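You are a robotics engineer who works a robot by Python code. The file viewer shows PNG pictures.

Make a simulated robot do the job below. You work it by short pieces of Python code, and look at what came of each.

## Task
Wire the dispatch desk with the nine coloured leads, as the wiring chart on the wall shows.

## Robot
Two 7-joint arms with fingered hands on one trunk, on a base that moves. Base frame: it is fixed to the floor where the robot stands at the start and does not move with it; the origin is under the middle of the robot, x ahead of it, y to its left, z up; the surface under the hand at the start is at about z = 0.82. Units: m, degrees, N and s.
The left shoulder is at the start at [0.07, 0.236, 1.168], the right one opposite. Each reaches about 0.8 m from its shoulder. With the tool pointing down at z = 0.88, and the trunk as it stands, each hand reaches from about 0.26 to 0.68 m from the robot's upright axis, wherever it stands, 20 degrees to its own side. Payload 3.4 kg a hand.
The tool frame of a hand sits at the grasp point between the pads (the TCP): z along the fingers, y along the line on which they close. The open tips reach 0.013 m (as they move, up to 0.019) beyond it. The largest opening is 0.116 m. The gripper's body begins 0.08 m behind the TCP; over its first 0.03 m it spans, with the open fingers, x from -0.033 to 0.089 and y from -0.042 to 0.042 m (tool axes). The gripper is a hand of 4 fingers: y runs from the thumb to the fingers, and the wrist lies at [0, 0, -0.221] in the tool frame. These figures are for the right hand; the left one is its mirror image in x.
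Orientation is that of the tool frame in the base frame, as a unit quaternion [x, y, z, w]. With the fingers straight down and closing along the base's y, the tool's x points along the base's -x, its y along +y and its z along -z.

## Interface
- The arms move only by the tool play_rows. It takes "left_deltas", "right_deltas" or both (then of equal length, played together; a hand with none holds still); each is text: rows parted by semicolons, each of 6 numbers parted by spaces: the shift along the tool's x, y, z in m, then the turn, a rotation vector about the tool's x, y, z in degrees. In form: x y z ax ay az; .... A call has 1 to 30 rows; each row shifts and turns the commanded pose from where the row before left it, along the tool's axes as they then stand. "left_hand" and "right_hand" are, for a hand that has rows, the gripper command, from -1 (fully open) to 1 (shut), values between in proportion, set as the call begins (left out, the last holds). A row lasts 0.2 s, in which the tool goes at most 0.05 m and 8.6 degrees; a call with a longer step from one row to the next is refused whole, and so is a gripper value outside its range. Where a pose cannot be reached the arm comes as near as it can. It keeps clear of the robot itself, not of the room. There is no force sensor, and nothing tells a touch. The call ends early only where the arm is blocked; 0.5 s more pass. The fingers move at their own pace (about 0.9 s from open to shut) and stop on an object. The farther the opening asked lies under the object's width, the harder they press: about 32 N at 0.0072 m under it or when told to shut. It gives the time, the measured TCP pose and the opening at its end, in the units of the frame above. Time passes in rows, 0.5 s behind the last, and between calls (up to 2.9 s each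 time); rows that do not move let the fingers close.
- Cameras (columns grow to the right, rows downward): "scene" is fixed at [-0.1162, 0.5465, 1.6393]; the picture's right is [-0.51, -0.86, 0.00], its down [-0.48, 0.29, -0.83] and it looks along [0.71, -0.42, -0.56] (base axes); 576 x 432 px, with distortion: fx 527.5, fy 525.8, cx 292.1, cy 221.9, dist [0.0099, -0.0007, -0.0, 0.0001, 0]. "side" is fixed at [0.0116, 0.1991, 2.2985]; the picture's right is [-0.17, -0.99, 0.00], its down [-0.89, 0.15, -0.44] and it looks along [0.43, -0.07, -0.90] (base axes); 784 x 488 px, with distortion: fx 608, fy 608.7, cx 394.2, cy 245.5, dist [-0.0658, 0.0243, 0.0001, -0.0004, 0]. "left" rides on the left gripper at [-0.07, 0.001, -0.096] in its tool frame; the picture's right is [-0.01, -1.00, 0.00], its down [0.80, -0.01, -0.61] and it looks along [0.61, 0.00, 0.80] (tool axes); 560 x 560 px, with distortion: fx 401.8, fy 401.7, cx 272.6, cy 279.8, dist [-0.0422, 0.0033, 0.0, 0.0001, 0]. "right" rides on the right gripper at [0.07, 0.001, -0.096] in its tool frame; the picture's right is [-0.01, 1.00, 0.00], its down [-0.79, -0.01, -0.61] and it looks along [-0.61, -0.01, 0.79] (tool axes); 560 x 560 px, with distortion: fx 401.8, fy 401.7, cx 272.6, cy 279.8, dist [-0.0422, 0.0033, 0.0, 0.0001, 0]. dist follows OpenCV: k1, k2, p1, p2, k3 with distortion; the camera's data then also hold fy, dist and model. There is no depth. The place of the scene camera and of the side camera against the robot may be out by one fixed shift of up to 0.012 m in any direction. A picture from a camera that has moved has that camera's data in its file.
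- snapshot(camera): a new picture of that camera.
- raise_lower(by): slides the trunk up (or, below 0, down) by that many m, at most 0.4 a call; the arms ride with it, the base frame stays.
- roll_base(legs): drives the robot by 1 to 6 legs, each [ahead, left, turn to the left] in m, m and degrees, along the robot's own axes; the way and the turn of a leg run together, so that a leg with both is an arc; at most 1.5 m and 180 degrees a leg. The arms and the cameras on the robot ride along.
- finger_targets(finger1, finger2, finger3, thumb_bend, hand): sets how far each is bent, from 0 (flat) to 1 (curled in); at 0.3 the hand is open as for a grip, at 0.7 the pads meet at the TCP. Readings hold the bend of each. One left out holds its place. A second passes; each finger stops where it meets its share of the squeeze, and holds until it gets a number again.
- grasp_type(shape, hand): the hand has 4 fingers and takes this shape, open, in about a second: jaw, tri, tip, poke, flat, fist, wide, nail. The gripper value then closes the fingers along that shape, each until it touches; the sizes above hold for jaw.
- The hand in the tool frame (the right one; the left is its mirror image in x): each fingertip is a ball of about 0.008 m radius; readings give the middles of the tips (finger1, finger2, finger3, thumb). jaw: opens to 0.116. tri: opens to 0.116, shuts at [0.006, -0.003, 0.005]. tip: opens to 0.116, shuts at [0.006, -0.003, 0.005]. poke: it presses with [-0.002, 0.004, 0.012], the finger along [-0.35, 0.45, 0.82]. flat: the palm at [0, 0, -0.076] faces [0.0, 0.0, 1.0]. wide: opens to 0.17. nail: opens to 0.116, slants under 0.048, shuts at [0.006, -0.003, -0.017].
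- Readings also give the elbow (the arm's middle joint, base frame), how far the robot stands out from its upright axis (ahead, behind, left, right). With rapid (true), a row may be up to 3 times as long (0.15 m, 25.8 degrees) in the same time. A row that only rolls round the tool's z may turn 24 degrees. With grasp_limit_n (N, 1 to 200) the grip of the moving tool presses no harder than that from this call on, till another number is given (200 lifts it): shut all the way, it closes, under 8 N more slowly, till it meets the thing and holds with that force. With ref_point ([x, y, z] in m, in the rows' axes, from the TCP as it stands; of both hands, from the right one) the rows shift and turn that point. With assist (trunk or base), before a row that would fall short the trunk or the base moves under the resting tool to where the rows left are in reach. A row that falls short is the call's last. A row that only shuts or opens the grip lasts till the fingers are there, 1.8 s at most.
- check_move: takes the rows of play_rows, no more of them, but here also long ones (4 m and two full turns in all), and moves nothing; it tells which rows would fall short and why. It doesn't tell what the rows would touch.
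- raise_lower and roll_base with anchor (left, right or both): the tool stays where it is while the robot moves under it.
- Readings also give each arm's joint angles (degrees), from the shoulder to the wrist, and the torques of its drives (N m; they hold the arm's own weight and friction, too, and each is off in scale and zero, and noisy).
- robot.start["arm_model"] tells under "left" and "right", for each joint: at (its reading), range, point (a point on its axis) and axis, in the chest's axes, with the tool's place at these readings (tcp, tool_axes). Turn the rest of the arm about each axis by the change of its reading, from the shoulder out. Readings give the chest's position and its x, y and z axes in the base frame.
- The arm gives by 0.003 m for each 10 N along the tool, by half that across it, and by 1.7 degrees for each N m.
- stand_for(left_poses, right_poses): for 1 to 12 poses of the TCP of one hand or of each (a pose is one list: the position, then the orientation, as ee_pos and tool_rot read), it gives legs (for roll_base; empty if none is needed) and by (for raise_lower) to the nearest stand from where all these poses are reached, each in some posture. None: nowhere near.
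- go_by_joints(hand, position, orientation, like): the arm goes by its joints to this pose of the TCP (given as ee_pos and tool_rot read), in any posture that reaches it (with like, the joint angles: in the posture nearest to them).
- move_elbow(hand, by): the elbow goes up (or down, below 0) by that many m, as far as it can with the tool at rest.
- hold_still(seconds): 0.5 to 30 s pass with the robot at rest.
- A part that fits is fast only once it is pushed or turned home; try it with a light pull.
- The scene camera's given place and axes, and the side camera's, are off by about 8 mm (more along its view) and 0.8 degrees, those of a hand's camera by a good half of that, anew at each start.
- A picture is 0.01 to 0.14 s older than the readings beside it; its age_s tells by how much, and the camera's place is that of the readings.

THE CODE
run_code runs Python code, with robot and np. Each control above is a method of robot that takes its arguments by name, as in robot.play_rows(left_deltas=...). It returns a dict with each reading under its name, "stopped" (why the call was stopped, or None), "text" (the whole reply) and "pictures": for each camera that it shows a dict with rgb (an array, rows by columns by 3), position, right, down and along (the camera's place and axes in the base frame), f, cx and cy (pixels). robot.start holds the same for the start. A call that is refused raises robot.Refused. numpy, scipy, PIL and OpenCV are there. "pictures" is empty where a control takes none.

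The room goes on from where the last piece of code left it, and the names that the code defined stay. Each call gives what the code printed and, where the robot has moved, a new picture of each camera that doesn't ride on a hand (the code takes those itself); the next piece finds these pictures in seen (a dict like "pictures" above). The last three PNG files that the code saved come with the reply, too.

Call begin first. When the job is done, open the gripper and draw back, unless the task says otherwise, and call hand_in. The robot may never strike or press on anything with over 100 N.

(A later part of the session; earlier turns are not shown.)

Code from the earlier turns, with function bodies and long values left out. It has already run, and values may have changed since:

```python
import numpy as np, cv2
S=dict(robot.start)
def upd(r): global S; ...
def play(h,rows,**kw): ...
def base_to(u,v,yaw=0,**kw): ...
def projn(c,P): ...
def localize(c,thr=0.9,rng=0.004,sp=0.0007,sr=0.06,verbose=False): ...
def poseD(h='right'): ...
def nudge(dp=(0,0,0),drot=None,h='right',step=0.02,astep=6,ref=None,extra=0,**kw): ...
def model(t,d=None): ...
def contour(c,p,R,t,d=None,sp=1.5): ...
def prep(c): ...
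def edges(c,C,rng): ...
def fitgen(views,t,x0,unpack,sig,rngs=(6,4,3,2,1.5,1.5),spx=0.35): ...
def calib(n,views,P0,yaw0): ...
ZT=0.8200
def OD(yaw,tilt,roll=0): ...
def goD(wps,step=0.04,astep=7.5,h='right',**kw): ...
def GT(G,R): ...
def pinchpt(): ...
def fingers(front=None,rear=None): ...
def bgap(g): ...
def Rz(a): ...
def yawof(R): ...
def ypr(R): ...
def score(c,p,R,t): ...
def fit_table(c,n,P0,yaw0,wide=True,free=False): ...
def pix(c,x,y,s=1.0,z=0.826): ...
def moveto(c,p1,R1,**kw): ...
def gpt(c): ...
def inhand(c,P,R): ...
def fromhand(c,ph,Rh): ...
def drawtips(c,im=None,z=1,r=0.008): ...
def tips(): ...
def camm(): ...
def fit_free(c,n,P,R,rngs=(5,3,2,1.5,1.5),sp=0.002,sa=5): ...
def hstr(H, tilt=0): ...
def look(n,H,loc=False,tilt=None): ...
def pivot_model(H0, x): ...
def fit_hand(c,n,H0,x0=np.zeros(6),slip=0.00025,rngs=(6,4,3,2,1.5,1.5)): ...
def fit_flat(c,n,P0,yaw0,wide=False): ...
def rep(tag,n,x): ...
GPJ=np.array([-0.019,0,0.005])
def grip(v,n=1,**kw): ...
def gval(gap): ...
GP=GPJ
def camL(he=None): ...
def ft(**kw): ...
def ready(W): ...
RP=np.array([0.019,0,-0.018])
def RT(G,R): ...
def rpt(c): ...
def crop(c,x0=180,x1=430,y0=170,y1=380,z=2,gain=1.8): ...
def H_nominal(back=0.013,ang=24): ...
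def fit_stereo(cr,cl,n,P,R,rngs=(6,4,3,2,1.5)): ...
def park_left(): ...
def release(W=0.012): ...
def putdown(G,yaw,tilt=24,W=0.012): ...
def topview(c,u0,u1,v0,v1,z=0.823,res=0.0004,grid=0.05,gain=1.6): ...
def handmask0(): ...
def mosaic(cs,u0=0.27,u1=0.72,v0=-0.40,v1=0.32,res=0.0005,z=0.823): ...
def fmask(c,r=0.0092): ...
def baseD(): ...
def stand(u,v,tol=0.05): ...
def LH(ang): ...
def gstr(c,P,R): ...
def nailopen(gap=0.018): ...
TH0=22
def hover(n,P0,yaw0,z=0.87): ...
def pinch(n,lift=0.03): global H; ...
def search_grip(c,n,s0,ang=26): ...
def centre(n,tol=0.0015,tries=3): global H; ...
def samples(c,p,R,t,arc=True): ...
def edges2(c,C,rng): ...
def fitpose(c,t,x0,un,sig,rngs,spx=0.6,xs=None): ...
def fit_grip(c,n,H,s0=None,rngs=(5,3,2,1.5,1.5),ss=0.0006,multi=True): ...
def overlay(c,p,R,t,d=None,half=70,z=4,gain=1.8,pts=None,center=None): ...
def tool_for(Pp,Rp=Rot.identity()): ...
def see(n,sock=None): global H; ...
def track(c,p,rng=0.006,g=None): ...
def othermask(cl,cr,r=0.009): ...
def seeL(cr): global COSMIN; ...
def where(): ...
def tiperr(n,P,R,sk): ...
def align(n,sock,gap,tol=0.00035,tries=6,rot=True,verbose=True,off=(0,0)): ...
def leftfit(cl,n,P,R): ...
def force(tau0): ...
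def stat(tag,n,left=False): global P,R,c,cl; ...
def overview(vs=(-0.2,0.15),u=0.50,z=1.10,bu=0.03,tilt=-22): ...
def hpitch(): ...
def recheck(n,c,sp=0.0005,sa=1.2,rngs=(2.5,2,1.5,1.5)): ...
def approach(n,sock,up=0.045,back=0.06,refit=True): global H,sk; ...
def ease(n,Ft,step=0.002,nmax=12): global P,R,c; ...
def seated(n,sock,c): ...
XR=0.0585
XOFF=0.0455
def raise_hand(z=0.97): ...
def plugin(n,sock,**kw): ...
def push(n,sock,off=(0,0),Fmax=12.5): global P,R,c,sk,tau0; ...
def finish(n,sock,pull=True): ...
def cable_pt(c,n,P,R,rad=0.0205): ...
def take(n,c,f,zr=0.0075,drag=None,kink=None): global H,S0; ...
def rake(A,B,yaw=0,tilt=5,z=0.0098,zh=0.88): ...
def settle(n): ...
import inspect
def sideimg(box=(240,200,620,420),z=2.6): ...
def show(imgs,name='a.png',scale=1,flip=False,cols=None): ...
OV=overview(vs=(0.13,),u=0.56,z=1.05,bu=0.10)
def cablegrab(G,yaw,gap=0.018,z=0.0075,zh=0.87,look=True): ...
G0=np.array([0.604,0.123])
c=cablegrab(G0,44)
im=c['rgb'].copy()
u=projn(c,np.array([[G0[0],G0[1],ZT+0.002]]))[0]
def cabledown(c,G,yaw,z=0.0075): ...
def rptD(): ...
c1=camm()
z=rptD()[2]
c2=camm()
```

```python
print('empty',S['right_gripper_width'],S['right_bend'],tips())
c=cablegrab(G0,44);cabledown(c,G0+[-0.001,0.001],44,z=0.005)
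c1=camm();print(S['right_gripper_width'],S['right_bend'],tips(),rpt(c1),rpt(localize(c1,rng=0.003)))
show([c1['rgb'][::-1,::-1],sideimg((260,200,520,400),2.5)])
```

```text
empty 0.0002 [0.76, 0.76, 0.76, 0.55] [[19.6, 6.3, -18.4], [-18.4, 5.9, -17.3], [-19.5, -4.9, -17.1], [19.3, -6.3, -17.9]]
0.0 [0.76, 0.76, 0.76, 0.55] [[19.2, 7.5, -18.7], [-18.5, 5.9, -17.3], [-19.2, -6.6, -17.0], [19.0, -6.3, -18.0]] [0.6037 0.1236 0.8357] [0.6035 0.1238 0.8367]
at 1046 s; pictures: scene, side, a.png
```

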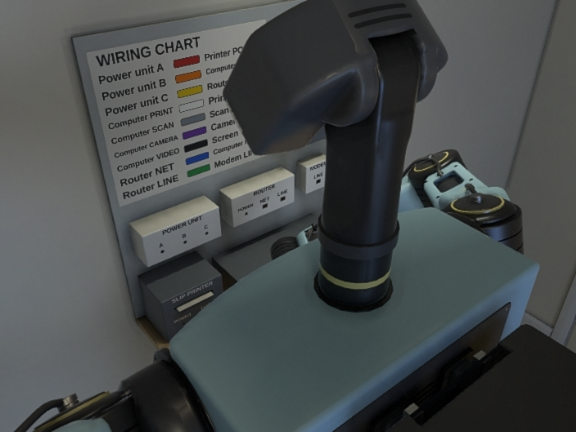

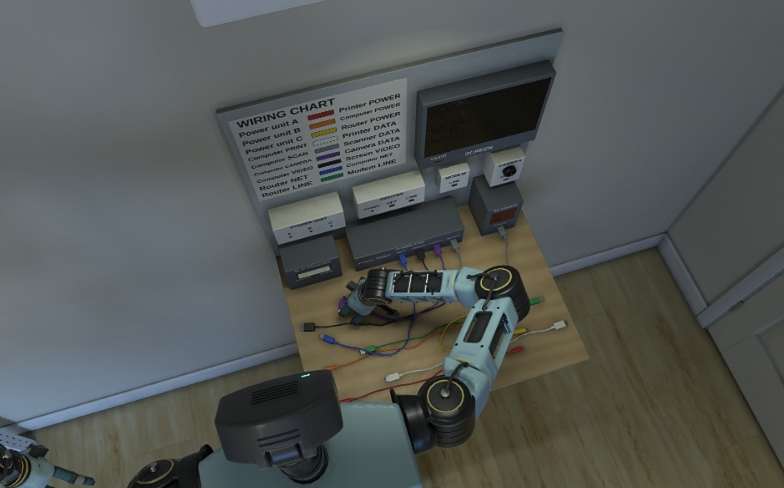

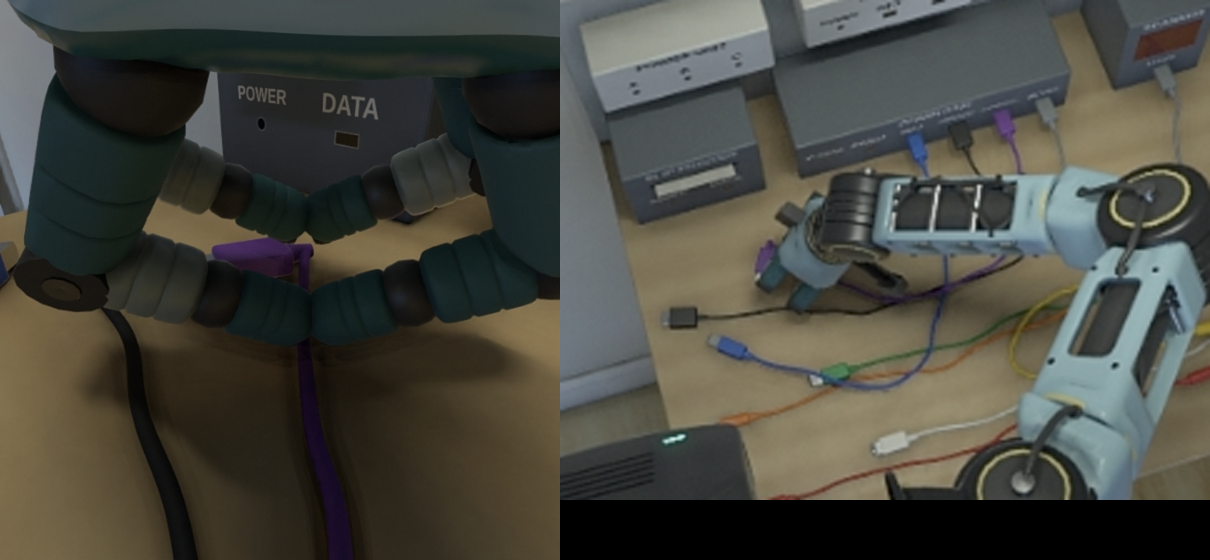

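```python
nailopen(0.030);nudge((0,0,0.05))
P0=np.array([0.617,0.179]);y0=156
Gb=P0+Rz(y0).apply([-0.011,0,0])[:2]
c=cablegrab(Gb,y0-180,gap=0.028)
f=fit_flat(c,'purple',P0,y0,wide=True);print(f[0],yawof(f[1]),f[2]['inl'],c['n'],S['right_joint angles'])
show([overlay(c,f[0],f[1],'usb',half=70,z=3),c['rgb'][::-1,::-1]])
```

```text
[0.616  0.1792 0.8248] 153.2192916962432 0.9742268041237113 1 [71.0, 31.5, -102.8, 95.7, 47.6, -72.1, 10.8]
at 1052 s; pictures: scene, side, a.png
```

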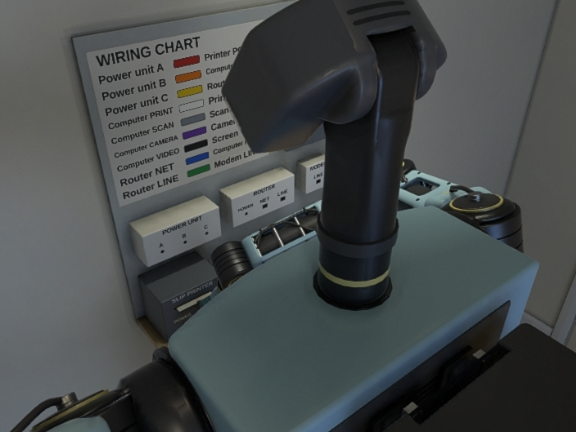

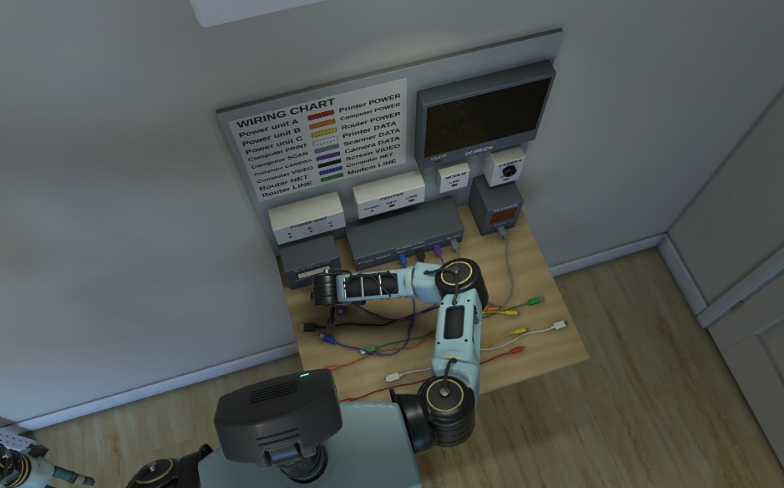

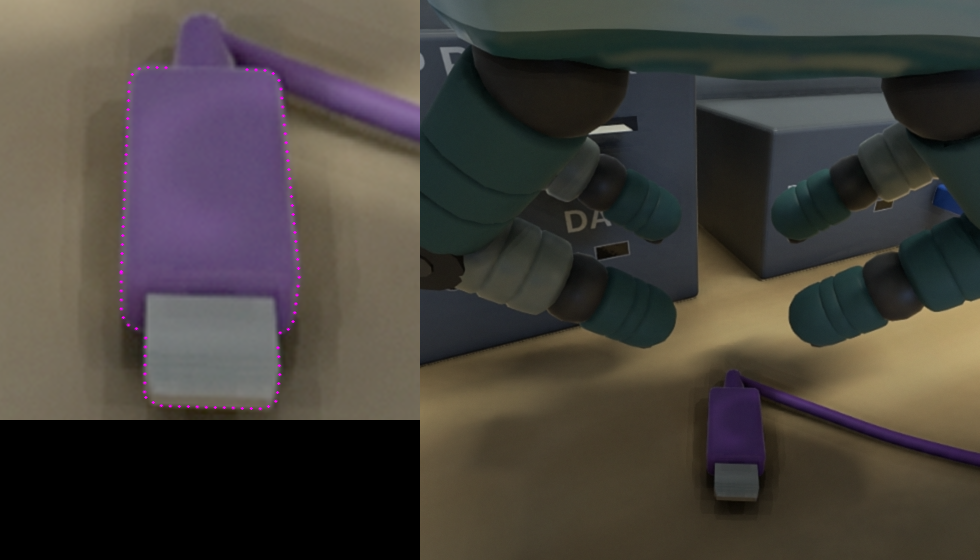

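```python
P,R=f[:2];yw=yawof(R)-180;Gb=P+R.apply([-0.010,0,0])
moveto(c,*RT([Gb[0],Gb[1],ZT+0.028],OD(yw,24)),step=0.012);c=camm()
moveto(c,*RT([Gb[0],Gb[1],ZT+0.0085],OD(yw,24)),step=0.008)
grip(1,n=3,grasp_limit_n=8);nudge((0,0,0.006),step=0.006);print(tips())
c1=camm();z=rptD()[2]
E0=(P+R.apply([-0.038,0,0]))[:2];E1=np.array([0.606,0.170]);wps=[]
for s in (0.25,0.5,0.75,1):
    y=yawof(R)+(72-yawof(R))*s;E=E0+(E1-E0)*min(1,s*1.3);G=E+Rz(y).apply([0.028,0,0])[:2];wps.append(RT([G[0],G[1],z],OD(y-180,24)))
goD(wps,step=0.01,astep=6)
c2=camm();print(S['right_joint angles'])
nudge((0,0,-0.0055),step=0.006);grip(gval(0.028),n=3,grasp_limit_n=200);nudge((0,0,0.045))
c3=camm()
show([c1['rgb'][::-1,::-1],c2['rgb'][::-1,::-1],c3['rgb'][::-1,::-1]])
```

```text
[[19.7, 15.1, -18.3], [-20.0, 6.6, -17.3], [-19.1, -6.3, -17.5], [18.9, -14.7, -16.2]]
[58.3, 11.5, -85.9, 64.7, 55.9, -98.2, 73.5]
at 1064 s; pictures: scene, side, a.png
```

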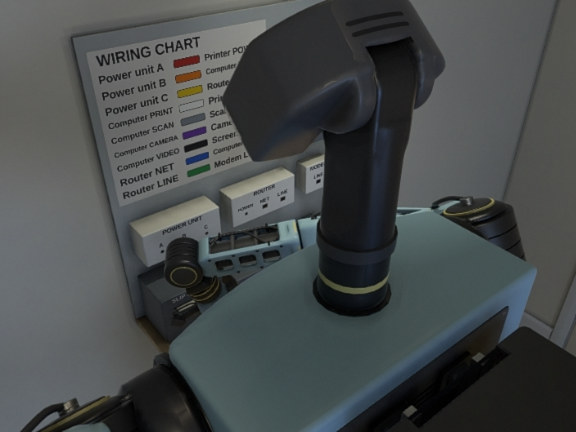

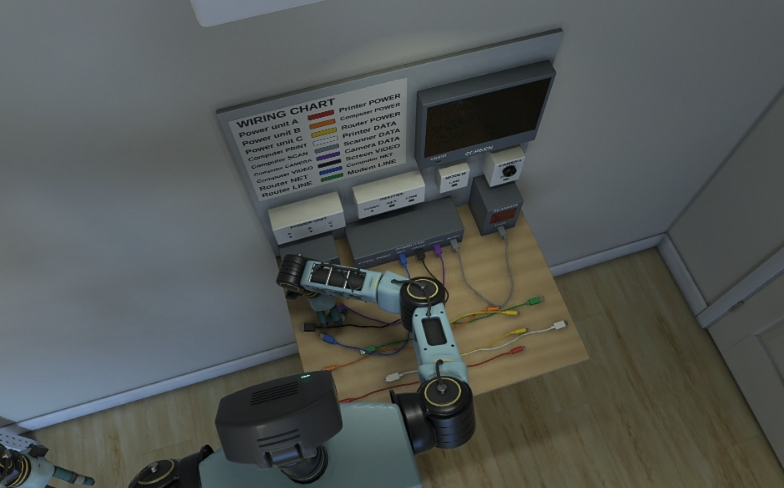

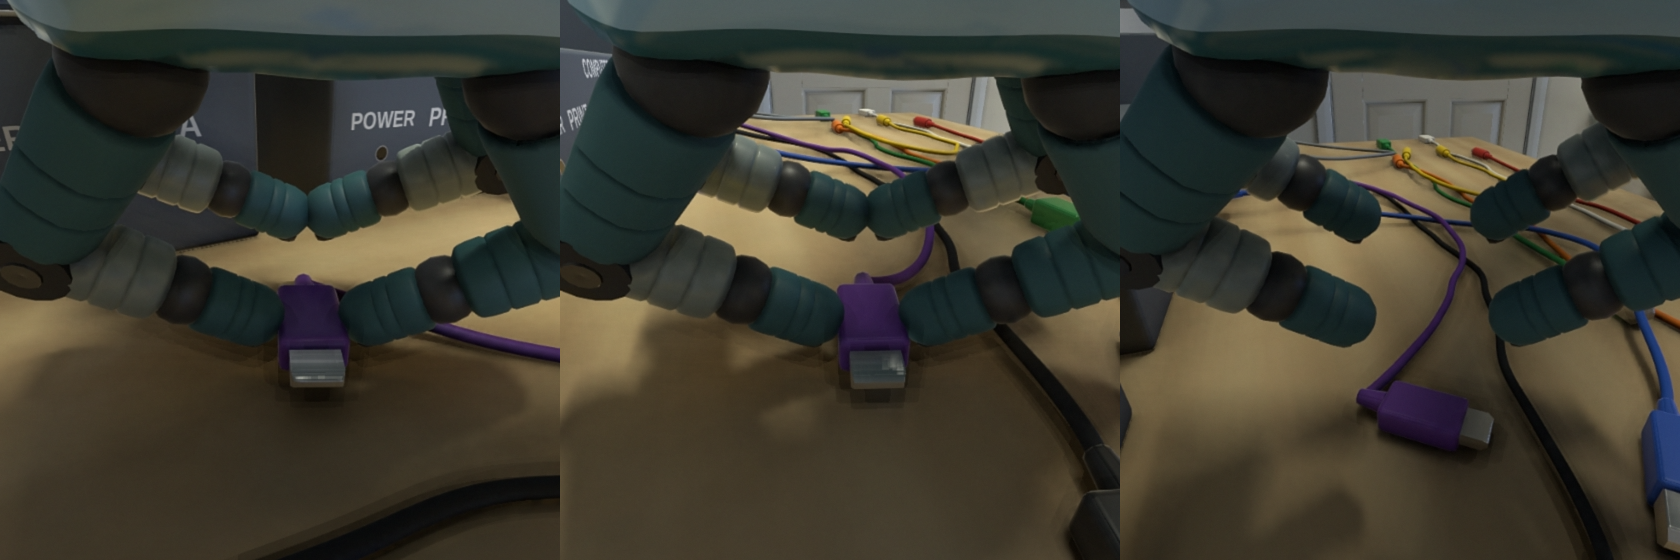

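```python
def pix2desk(c,uv,z,flip=True):
    from scipy.optimize import least_squares
    uv=np.array(uv,float)
    if flip: uv=559-uv
    r=least_squares(lambda x:projn(c,np.array([[x[0],x[1],z]]))[0]-uv,poseD()[0][:2]);return r.x
E=pix2desk(c3,(1362-1120,397),0.825);T=pix2desk(c3,(1466-1120,425),0.825);Cb=pix2desk(c3,(1430-1120,330),0.823)
print(E,T,Cb,np.degrees(np.arctan2(*(T-E)[::-1])),np.degrees(np.arctan2(*(E-Cb)[::-1])))
yc=np.degrees(np.arctan2(*(E-Cb)[::-1]));G0=E-Rz(yc).apply([0.022,0,0])[:2]
goD([RT([0.60,0.17,0.93],OD(-100,22)),RT([0.60,0.17,0.93],OD(-30,20))])
c=cablegrab(G0,yc)
f=fit_flat(c,'purple',T,np.degrees(np.arctan2(*(T-E)[::-1])),wide=True);print(f[0],yawof(f[1]),f[2]['inl'],c['n'])
im=c['rgb'].copy();u=projn(c,np.array([[G0[0],G0[1],ZT+0.003]]))[0];cv2.circle(im,(int(u[0]),int(u[1])),4,(255,255,0),1)
show([im[::-1,::-1],topview(c,0.56,0.68,0.10,0.26,res=0.0002,grid=0.02)])
```

```text
[0.6306 0.1723] [0.6012 0.1951] [0.5917 0.1393] 142.16920084692492 40.28295147460347
[0.6005 0.1946 0.8248] 141.39114498064993 1.0 5
at 1071 s; pictures: scene, side, a.png
```

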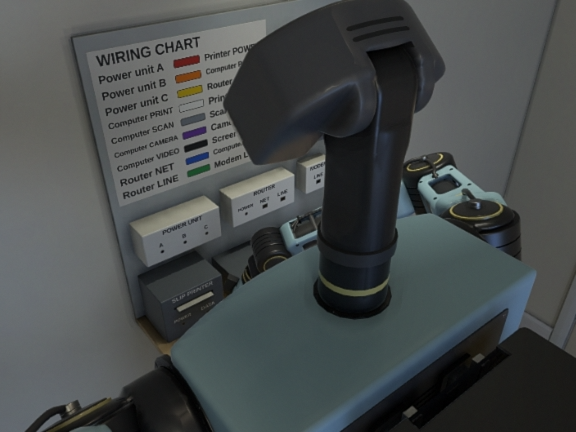

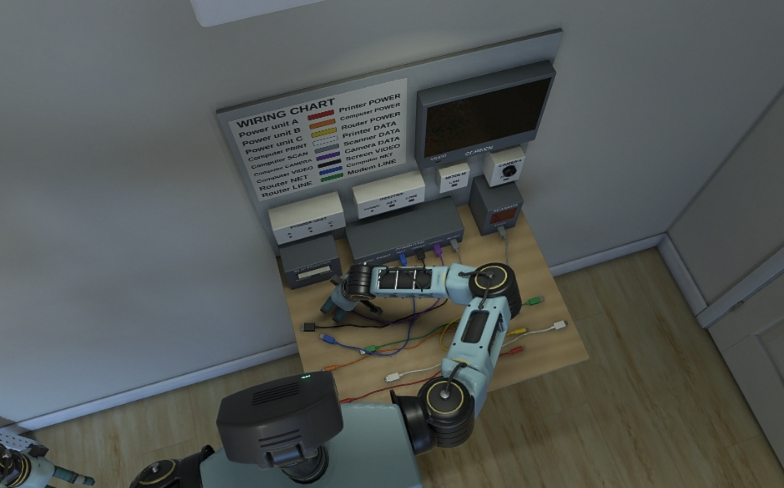

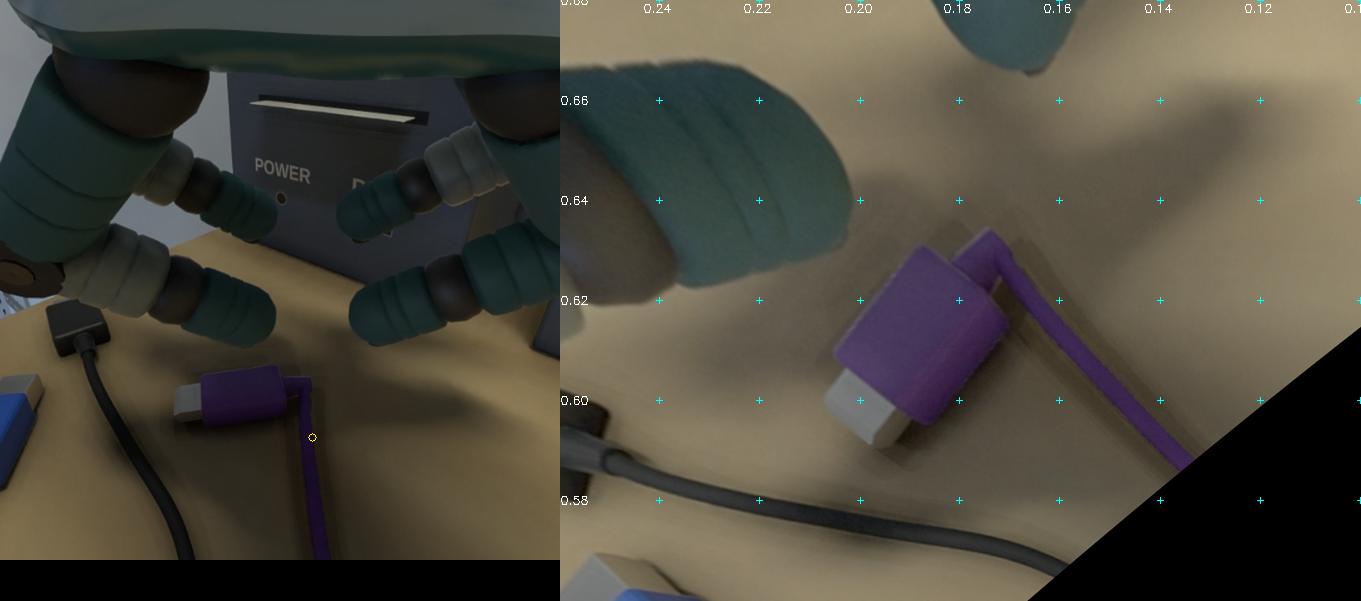

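```python
cabledown(c,G0+Rz(yc).apply([0.001,0.0012,0])[:2],yc,z=0.0065)
print(tips());c1=camm()
play('right',[[0]*6],grasp_limit_n=200);ft(finger2=0.35,finger3=0.35)
nudge((0,0,0.02),step=0.006);c2=camm()
nudge((-0.005,-0.005,0.025),step=0.006);c3=camm();print(tips())
show([c1['rgb'][::-1,::-1],c2['rgb'][::-1,::-1],c3['rgb'][::-1,::-1]])
```

```text
[[18.5, 8.0, -16.9], [-19.4, 4.8, -16.1], [-19.1, -6.6, -15.6], [18.7, -5.0, -17.4]]
[[19.2, 7.4, -17.0], [-18.3, 58.3, 5.1], [-18.7, -58.8, 4.8], [18.7, -5.0, -17.4]]
at 1080 s; pictures: scene, side, a.png
```

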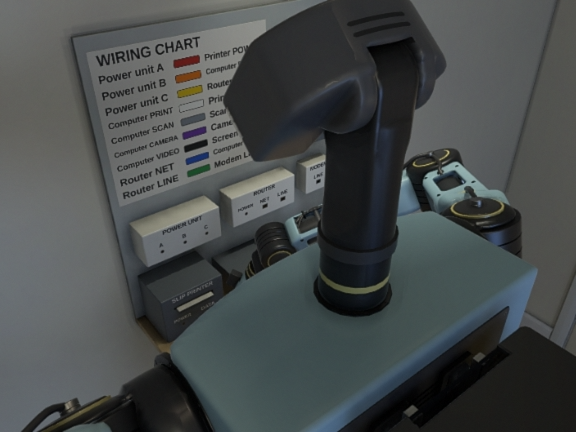

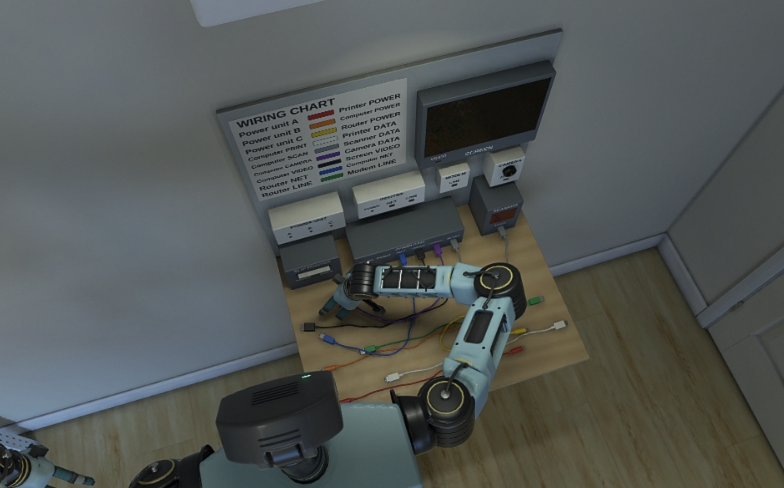

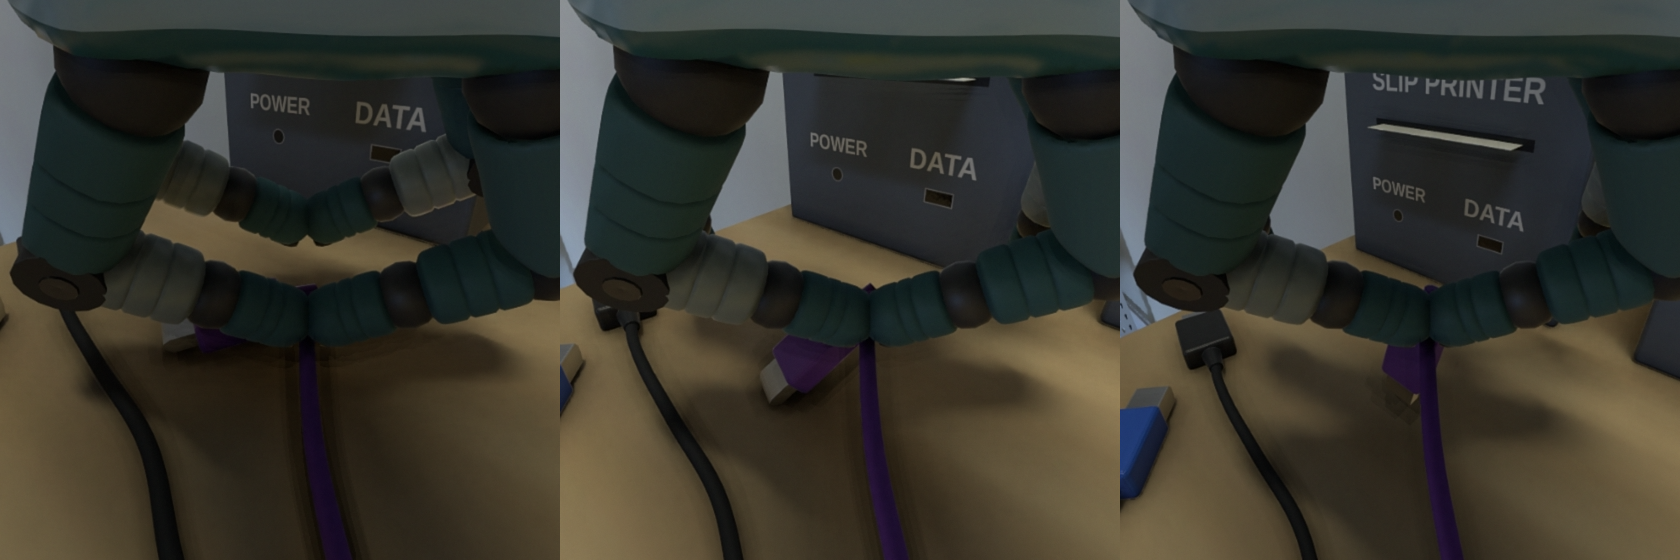

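```python
nudge((-0.005,-0.005,0.012),step=0.006);c1=camm()
nudge((-0.003,-0.003,0.02),step=0.006);c2=camm();upd(robot.hold_still(seconds=1));c3=camm();print(tips(),rptD())
show([c1['rgb'][::-1,::-1],c2['rgb'][::-1,::-1],c3['rgb'][::-1,::-1]])
```

```text
[[19.2, 7.4, -17.0], [-18.3, 58.3, 5.1], [-18.7, -58.8, 4.8], [18.7, -5.0, -17.4]] [0.6027 0.1448 0.9143]
at 1086 s; pictures: scene, side, a.png
```

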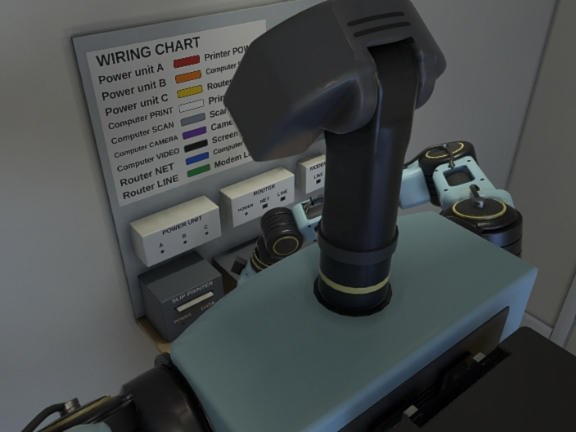

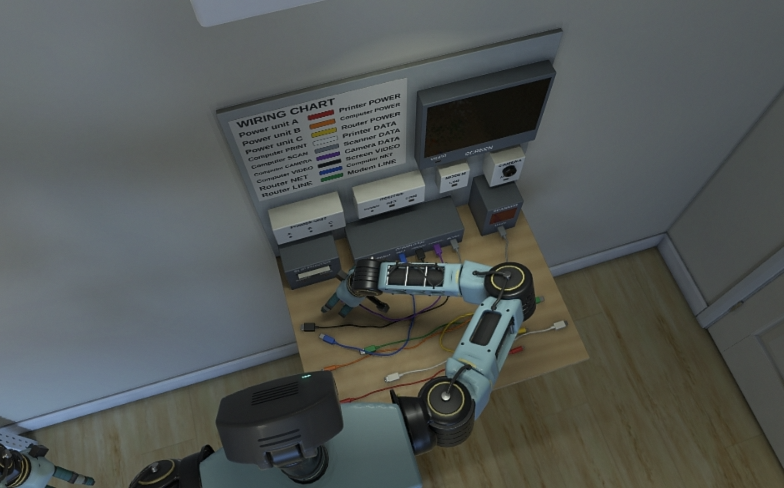

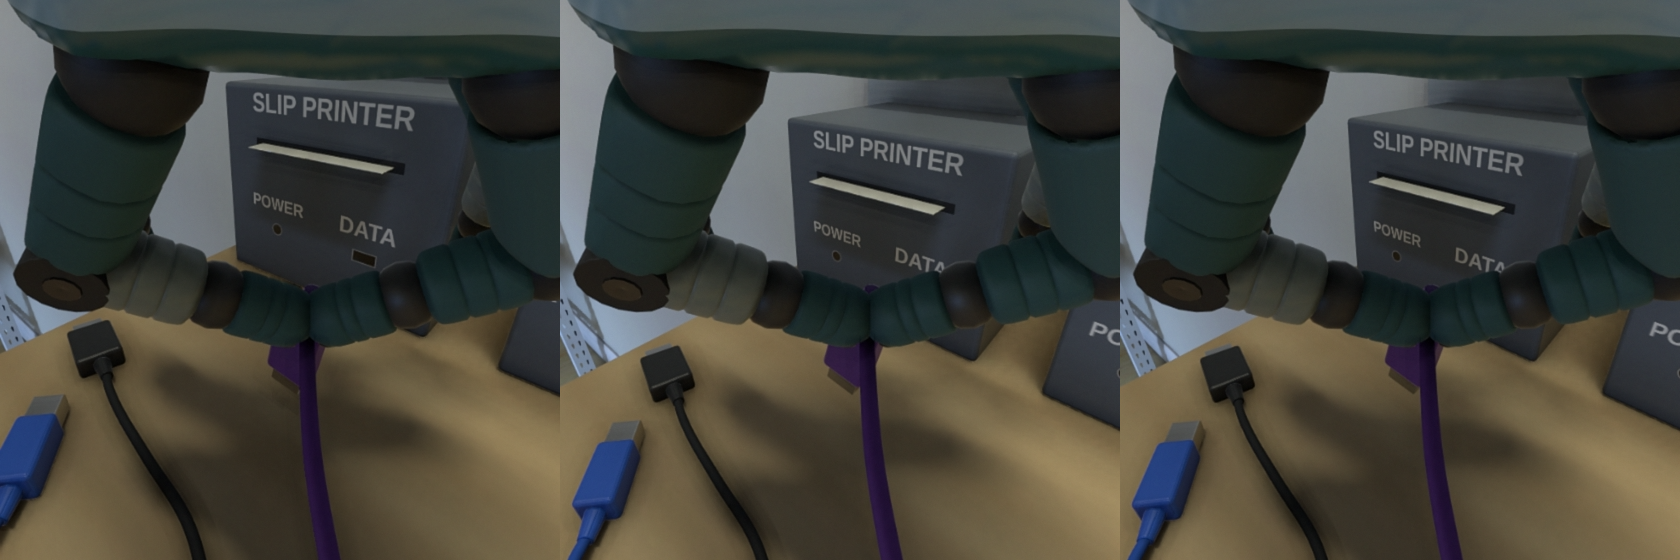

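```python
b=bgap(0.039);ft(finger2=b,finger3=b)
goD([RT([0.618,0.19,0.885],OD(70,TH0))],step=0.008,astep=4);c0=camm()
goD([RT([0.612,0.174,0.864],OD(70,TH0))],step=0.005);c1=camm()
goD([RT([0.606,0.157,0.852],OD(70,TH0)),RT([0.600,0.14,0.842],OD(70,TH0))],step=0.005);c2=camm()
show([c0['rgb'][::-1,::-1],c1['rgb'][::-1,::-1],c2['rgb'][::-1,::-1]])
```

```text
at 1093 s; pictures: scene, side, a.png
```

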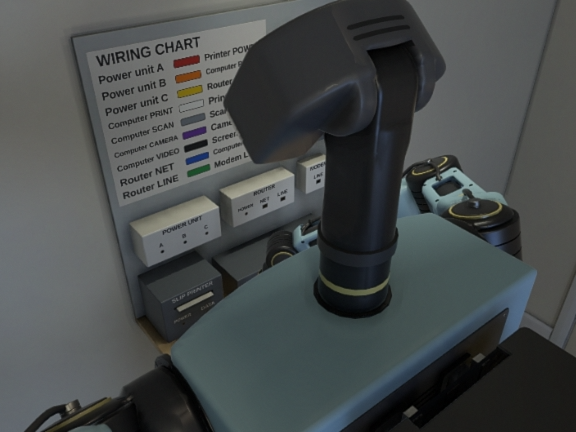

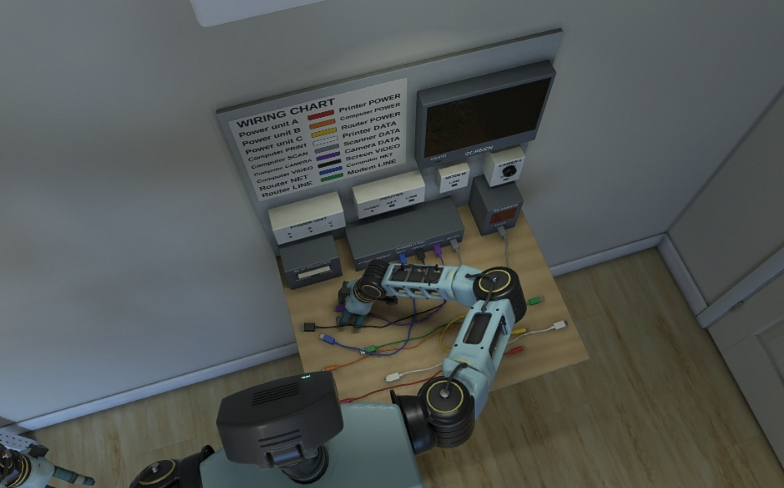

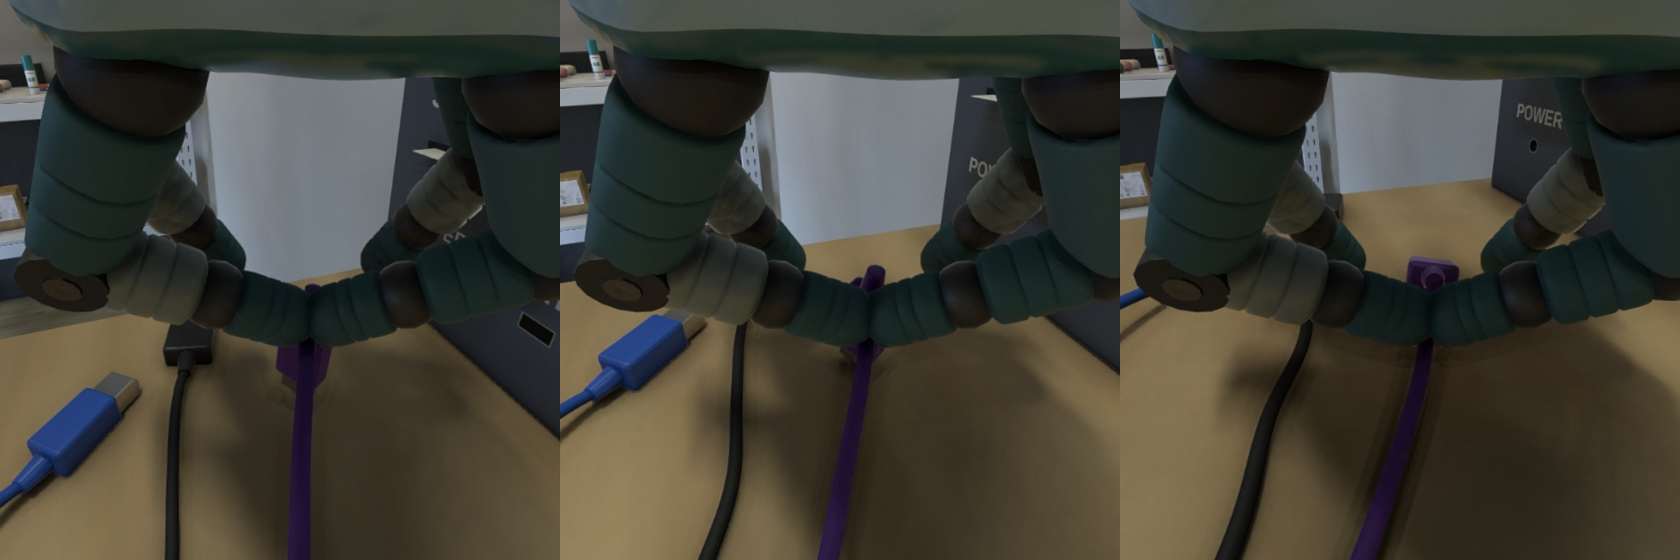

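```python
goD([RT([0.598,0.133,ZT+0.0085],OD(70,TH0))],step=0.005)
grip(gval(0.018),n=3,grasp_limit_n=200);nudge((0,0,0.02),step=0.008)
P0=np.array([0.598,0.133])+Rz(70).apply([0.059,0,0])[:2]
c,f=hover('purple',P0,70)
G,a=cable_pt(c,'purple',f[0],f[1]);print(G,a)
show([overlay(c,f[0],f[1],'usb',half=70,z=3),c['rgb'][::-1,::-1]])
```

```text
hover [0.6258 0.1824 0.8248] 53.3 inl 0.95 q [73.3, 50.3, -104.8, 100.9, 80.8, -44.3, -109.1]
[0.5889 0.1371 0.8248] -7.0
at 1100 s; pictures: scene, side, a.png
```

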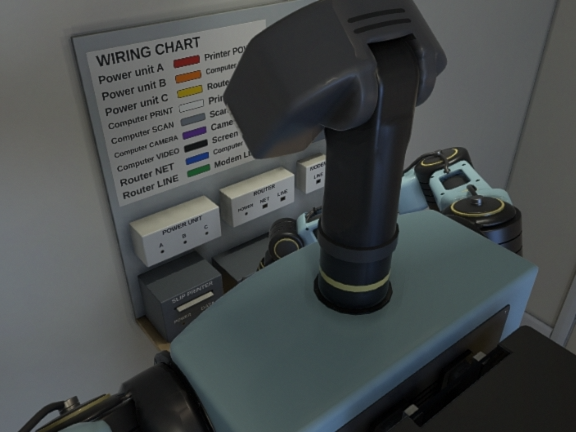

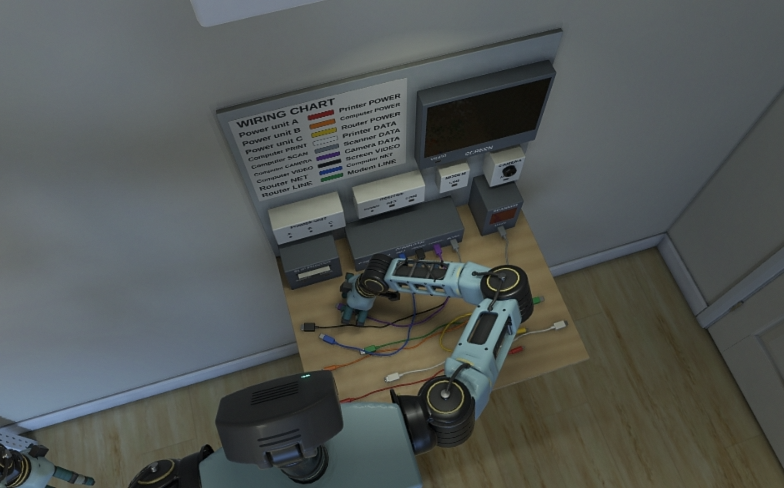

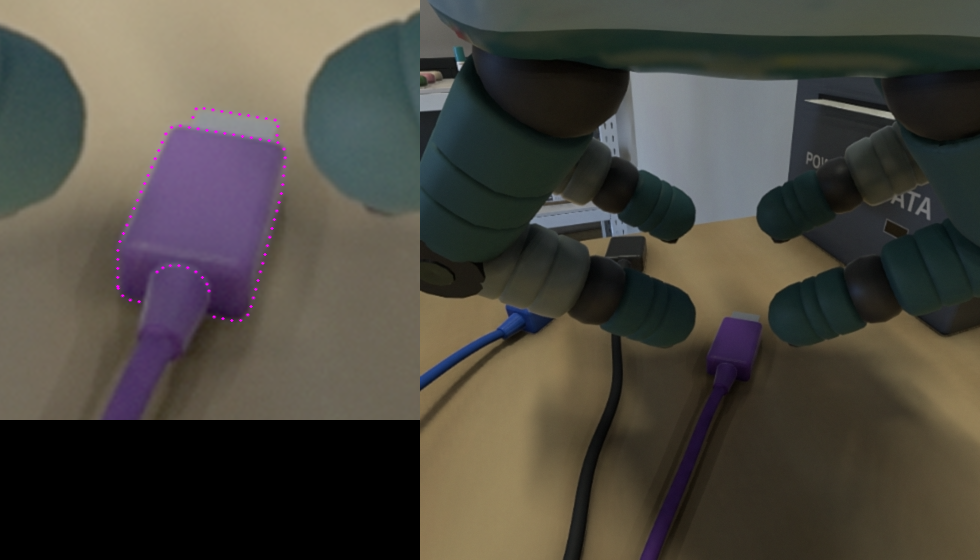

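```python
ims=take('purple',c,f);ims+=settle('purple');ims+=pinch('purple');show(ims,cols=4)
```

```text
kink -7.0 xr [0.0561 0.0566] zr 0.8296
centre q [11.  -2.3  0.2] ypr(27) [ 1.2  2.9 -2. ] lat -2.3 0.97 98 z 0.8298
[[-19.2, 17.0, 5.1], [-19.0, -17.1, 4.5]]
centre q [10.9 -0.6  0.4] ypr(27) [-0.1  1.8  0.1] lat -0.6 0.96 77 z 0.8298
held q [10.8  0.3 -0.8] ypr(27) [1.5 3.7 0.1] 1.0 46 [[19.6, 7.1, -17.3], [-19.6, 13.7, 6.2], [-19.6, -13.8, 5.4], [18.8, -5.4, -17.3]]
at 1112 s; pictures: scene, side, a.png
```

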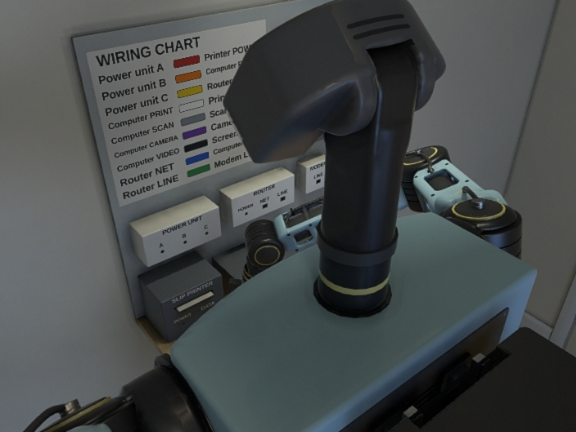

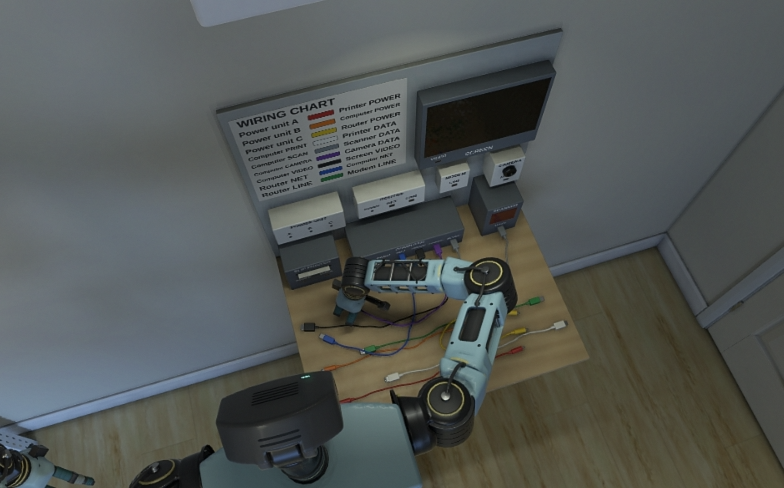

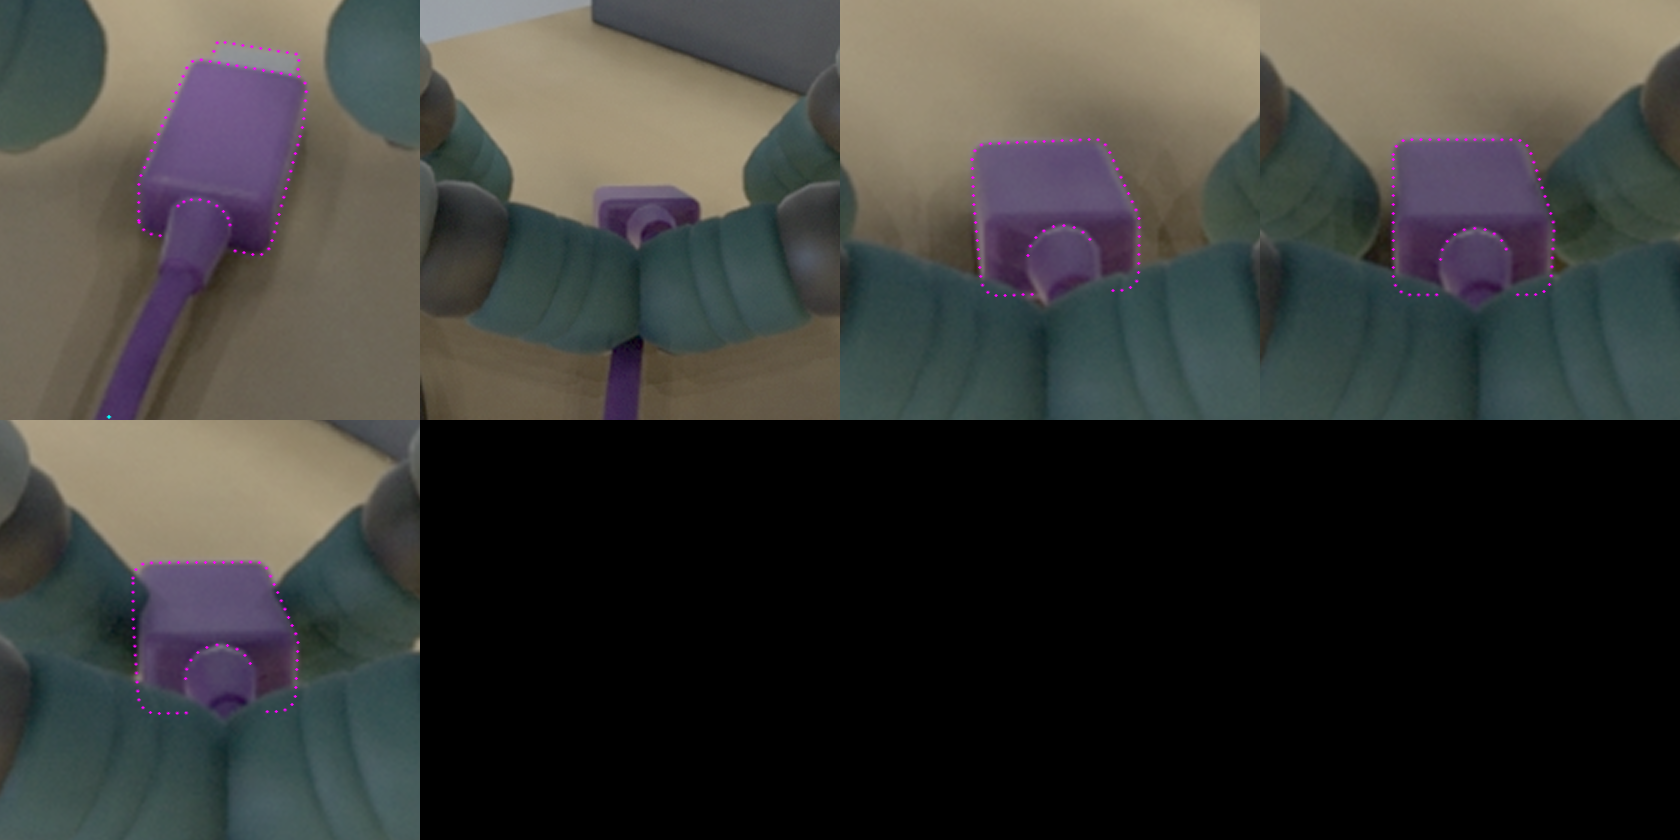

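```python
goD([GT([0.61,0.12,0.98],OD(40,18)),GT([0.60,0.0,1.10],OD(15,24))],step=0.02,astep=5)
base_to(0.17,0.10,anchor='right')
goD([GT([0.60,-0.15,1.11],OD(-5,26))],step=0.02,astep=5)
base_to(0.18,-0.13,anchor='right')
goD([GT([0.64,-0.29,1.06],OD(-5,27))],step=0.02,astep=5)
c,g=see('purple');print(gstr(c,*g[:2]),c['n'],S['right_joint angles'],baseD())
show([c['rgb'][::-1,::-1],sideimg((330,150,620,420),2.5)])
```

```text
q [10.8  0.3 -0.8] ypr(27) [1.9 3.8 0.8] 17 [95.0, 54.2, -96.6, 131.9, 63.8, -83.0, -5.5] [ 0.1742 -0.1281]
at 1133 s; pictures: scene, side, a.png
```

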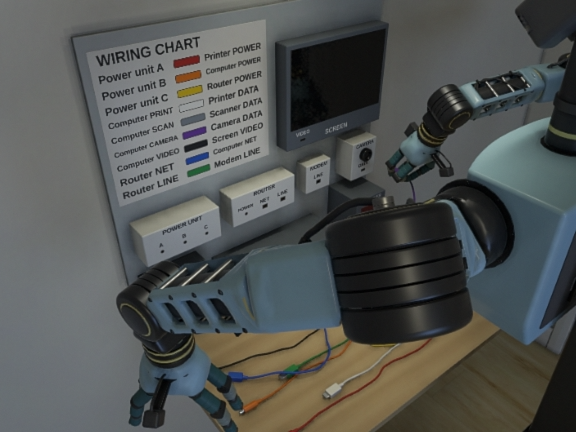

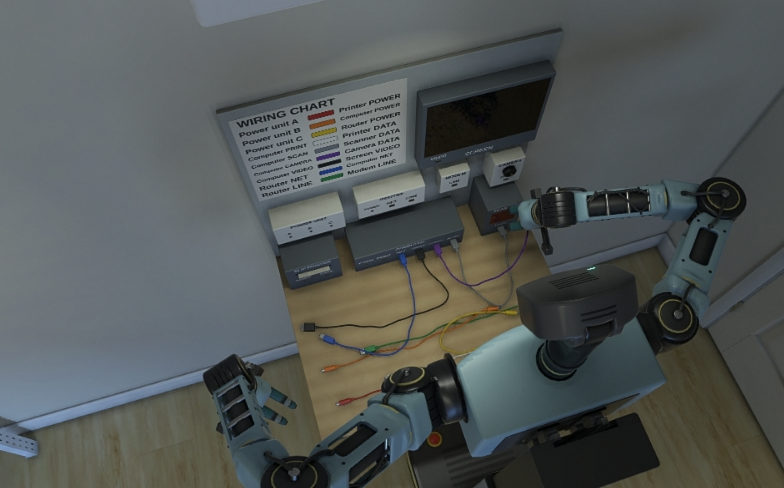

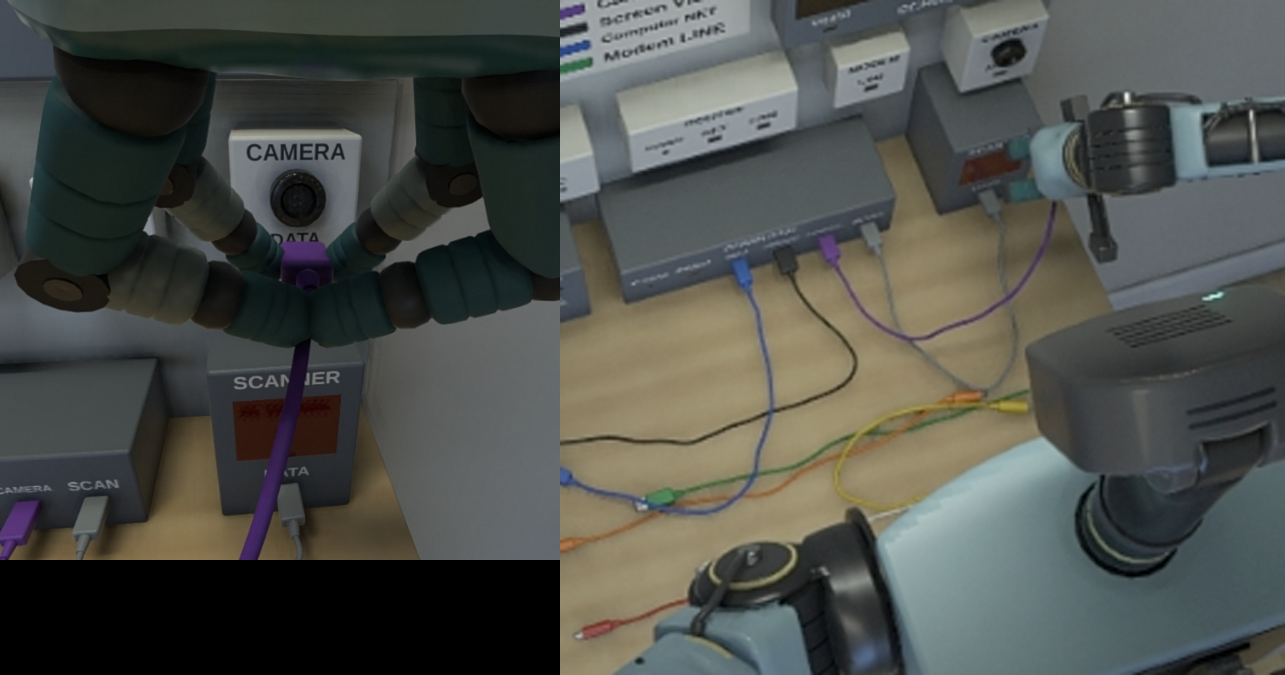

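```python
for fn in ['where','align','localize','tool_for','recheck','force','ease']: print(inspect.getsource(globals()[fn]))
a,c,g=approach('purple','camera',up=0.015,back=0.06);show(a+[sideimg((400,120,620,300),2.4)])
```

```text
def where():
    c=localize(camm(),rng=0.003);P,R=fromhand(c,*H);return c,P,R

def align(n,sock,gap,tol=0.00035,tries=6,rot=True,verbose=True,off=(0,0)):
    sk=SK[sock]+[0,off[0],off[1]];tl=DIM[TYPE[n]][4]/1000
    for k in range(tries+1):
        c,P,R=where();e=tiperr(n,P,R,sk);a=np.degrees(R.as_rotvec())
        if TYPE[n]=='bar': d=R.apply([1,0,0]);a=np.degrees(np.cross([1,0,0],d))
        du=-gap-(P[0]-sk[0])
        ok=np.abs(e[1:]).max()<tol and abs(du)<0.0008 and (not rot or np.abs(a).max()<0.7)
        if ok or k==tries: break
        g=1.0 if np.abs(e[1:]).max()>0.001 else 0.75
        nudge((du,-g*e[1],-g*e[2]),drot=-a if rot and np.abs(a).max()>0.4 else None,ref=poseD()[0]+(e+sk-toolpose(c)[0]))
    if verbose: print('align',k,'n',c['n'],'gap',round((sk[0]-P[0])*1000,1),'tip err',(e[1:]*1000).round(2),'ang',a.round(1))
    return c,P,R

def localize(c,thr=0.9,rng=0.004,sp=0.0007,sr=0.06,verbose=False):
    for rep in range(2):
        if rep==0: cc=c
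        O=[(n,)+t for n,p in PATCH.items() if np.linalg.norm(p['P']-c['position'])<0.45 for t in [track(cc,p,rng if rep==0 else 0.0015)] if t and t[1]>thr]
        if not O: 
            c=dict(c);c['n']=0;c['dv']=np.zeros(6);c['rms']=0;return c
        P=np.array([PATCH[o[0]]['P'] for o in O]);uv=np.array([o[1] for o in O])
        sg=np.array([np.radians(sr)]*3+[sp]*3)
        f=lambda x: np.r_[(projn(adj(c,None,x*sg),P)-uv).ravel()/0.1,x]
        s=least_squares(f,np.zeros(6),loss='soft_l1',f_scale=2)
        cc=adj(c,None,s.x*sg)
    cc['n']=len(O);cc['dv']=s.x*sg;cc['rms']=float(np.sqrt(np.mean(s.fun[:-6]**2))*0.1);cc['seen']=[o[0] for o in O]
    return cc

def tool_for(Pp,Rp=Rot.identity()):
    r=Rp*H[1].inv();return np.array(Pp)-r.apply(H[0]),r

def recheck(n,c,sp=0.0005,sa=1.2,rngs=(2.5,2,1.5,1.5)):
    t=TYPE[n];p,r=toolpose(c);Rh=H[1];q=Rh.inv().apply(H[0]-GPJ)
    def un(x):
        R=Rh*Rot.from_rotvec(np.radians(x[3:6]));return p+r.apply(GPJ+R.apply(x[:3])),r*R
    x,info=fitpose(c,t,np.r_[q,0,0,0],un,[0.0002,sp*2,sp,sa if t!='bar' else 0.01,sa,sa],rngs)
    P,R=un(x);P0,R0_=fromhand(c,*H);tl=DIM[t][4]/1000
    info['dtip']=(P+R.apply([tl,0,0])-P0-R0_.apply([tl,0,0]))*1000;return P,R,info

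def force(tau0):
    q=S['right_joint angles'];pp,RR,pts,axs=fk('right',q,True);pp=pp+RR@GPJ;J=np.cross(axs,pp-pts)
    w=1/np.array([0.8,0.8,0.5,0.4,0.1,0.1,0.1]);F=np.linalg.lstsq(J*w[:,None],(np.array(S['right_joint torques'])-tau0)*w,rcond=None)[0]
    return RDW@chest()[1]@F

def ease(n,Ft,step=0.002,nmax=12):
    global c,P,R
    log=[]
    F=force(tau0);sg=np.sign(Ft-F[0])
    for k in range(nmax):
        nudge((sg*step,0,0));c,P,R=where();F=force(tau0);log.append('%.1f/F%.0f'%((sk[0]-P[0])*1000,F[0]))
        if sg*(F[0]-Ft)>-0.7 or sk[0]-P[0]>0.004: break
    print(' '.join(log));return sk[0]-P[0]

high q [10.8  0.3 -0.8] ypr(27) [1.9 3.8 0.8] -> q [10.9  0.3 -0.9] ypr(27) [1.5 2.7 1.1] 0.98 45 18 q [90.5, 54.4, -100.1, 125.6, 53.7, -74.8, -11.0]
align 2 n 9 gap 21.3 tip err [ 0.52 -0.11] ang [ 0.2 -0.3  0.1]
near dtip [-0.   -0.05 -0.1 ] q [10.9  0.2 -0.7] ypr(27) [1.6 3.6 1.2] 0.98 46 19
at 1136 s; pictures: scene, side, a.png
```

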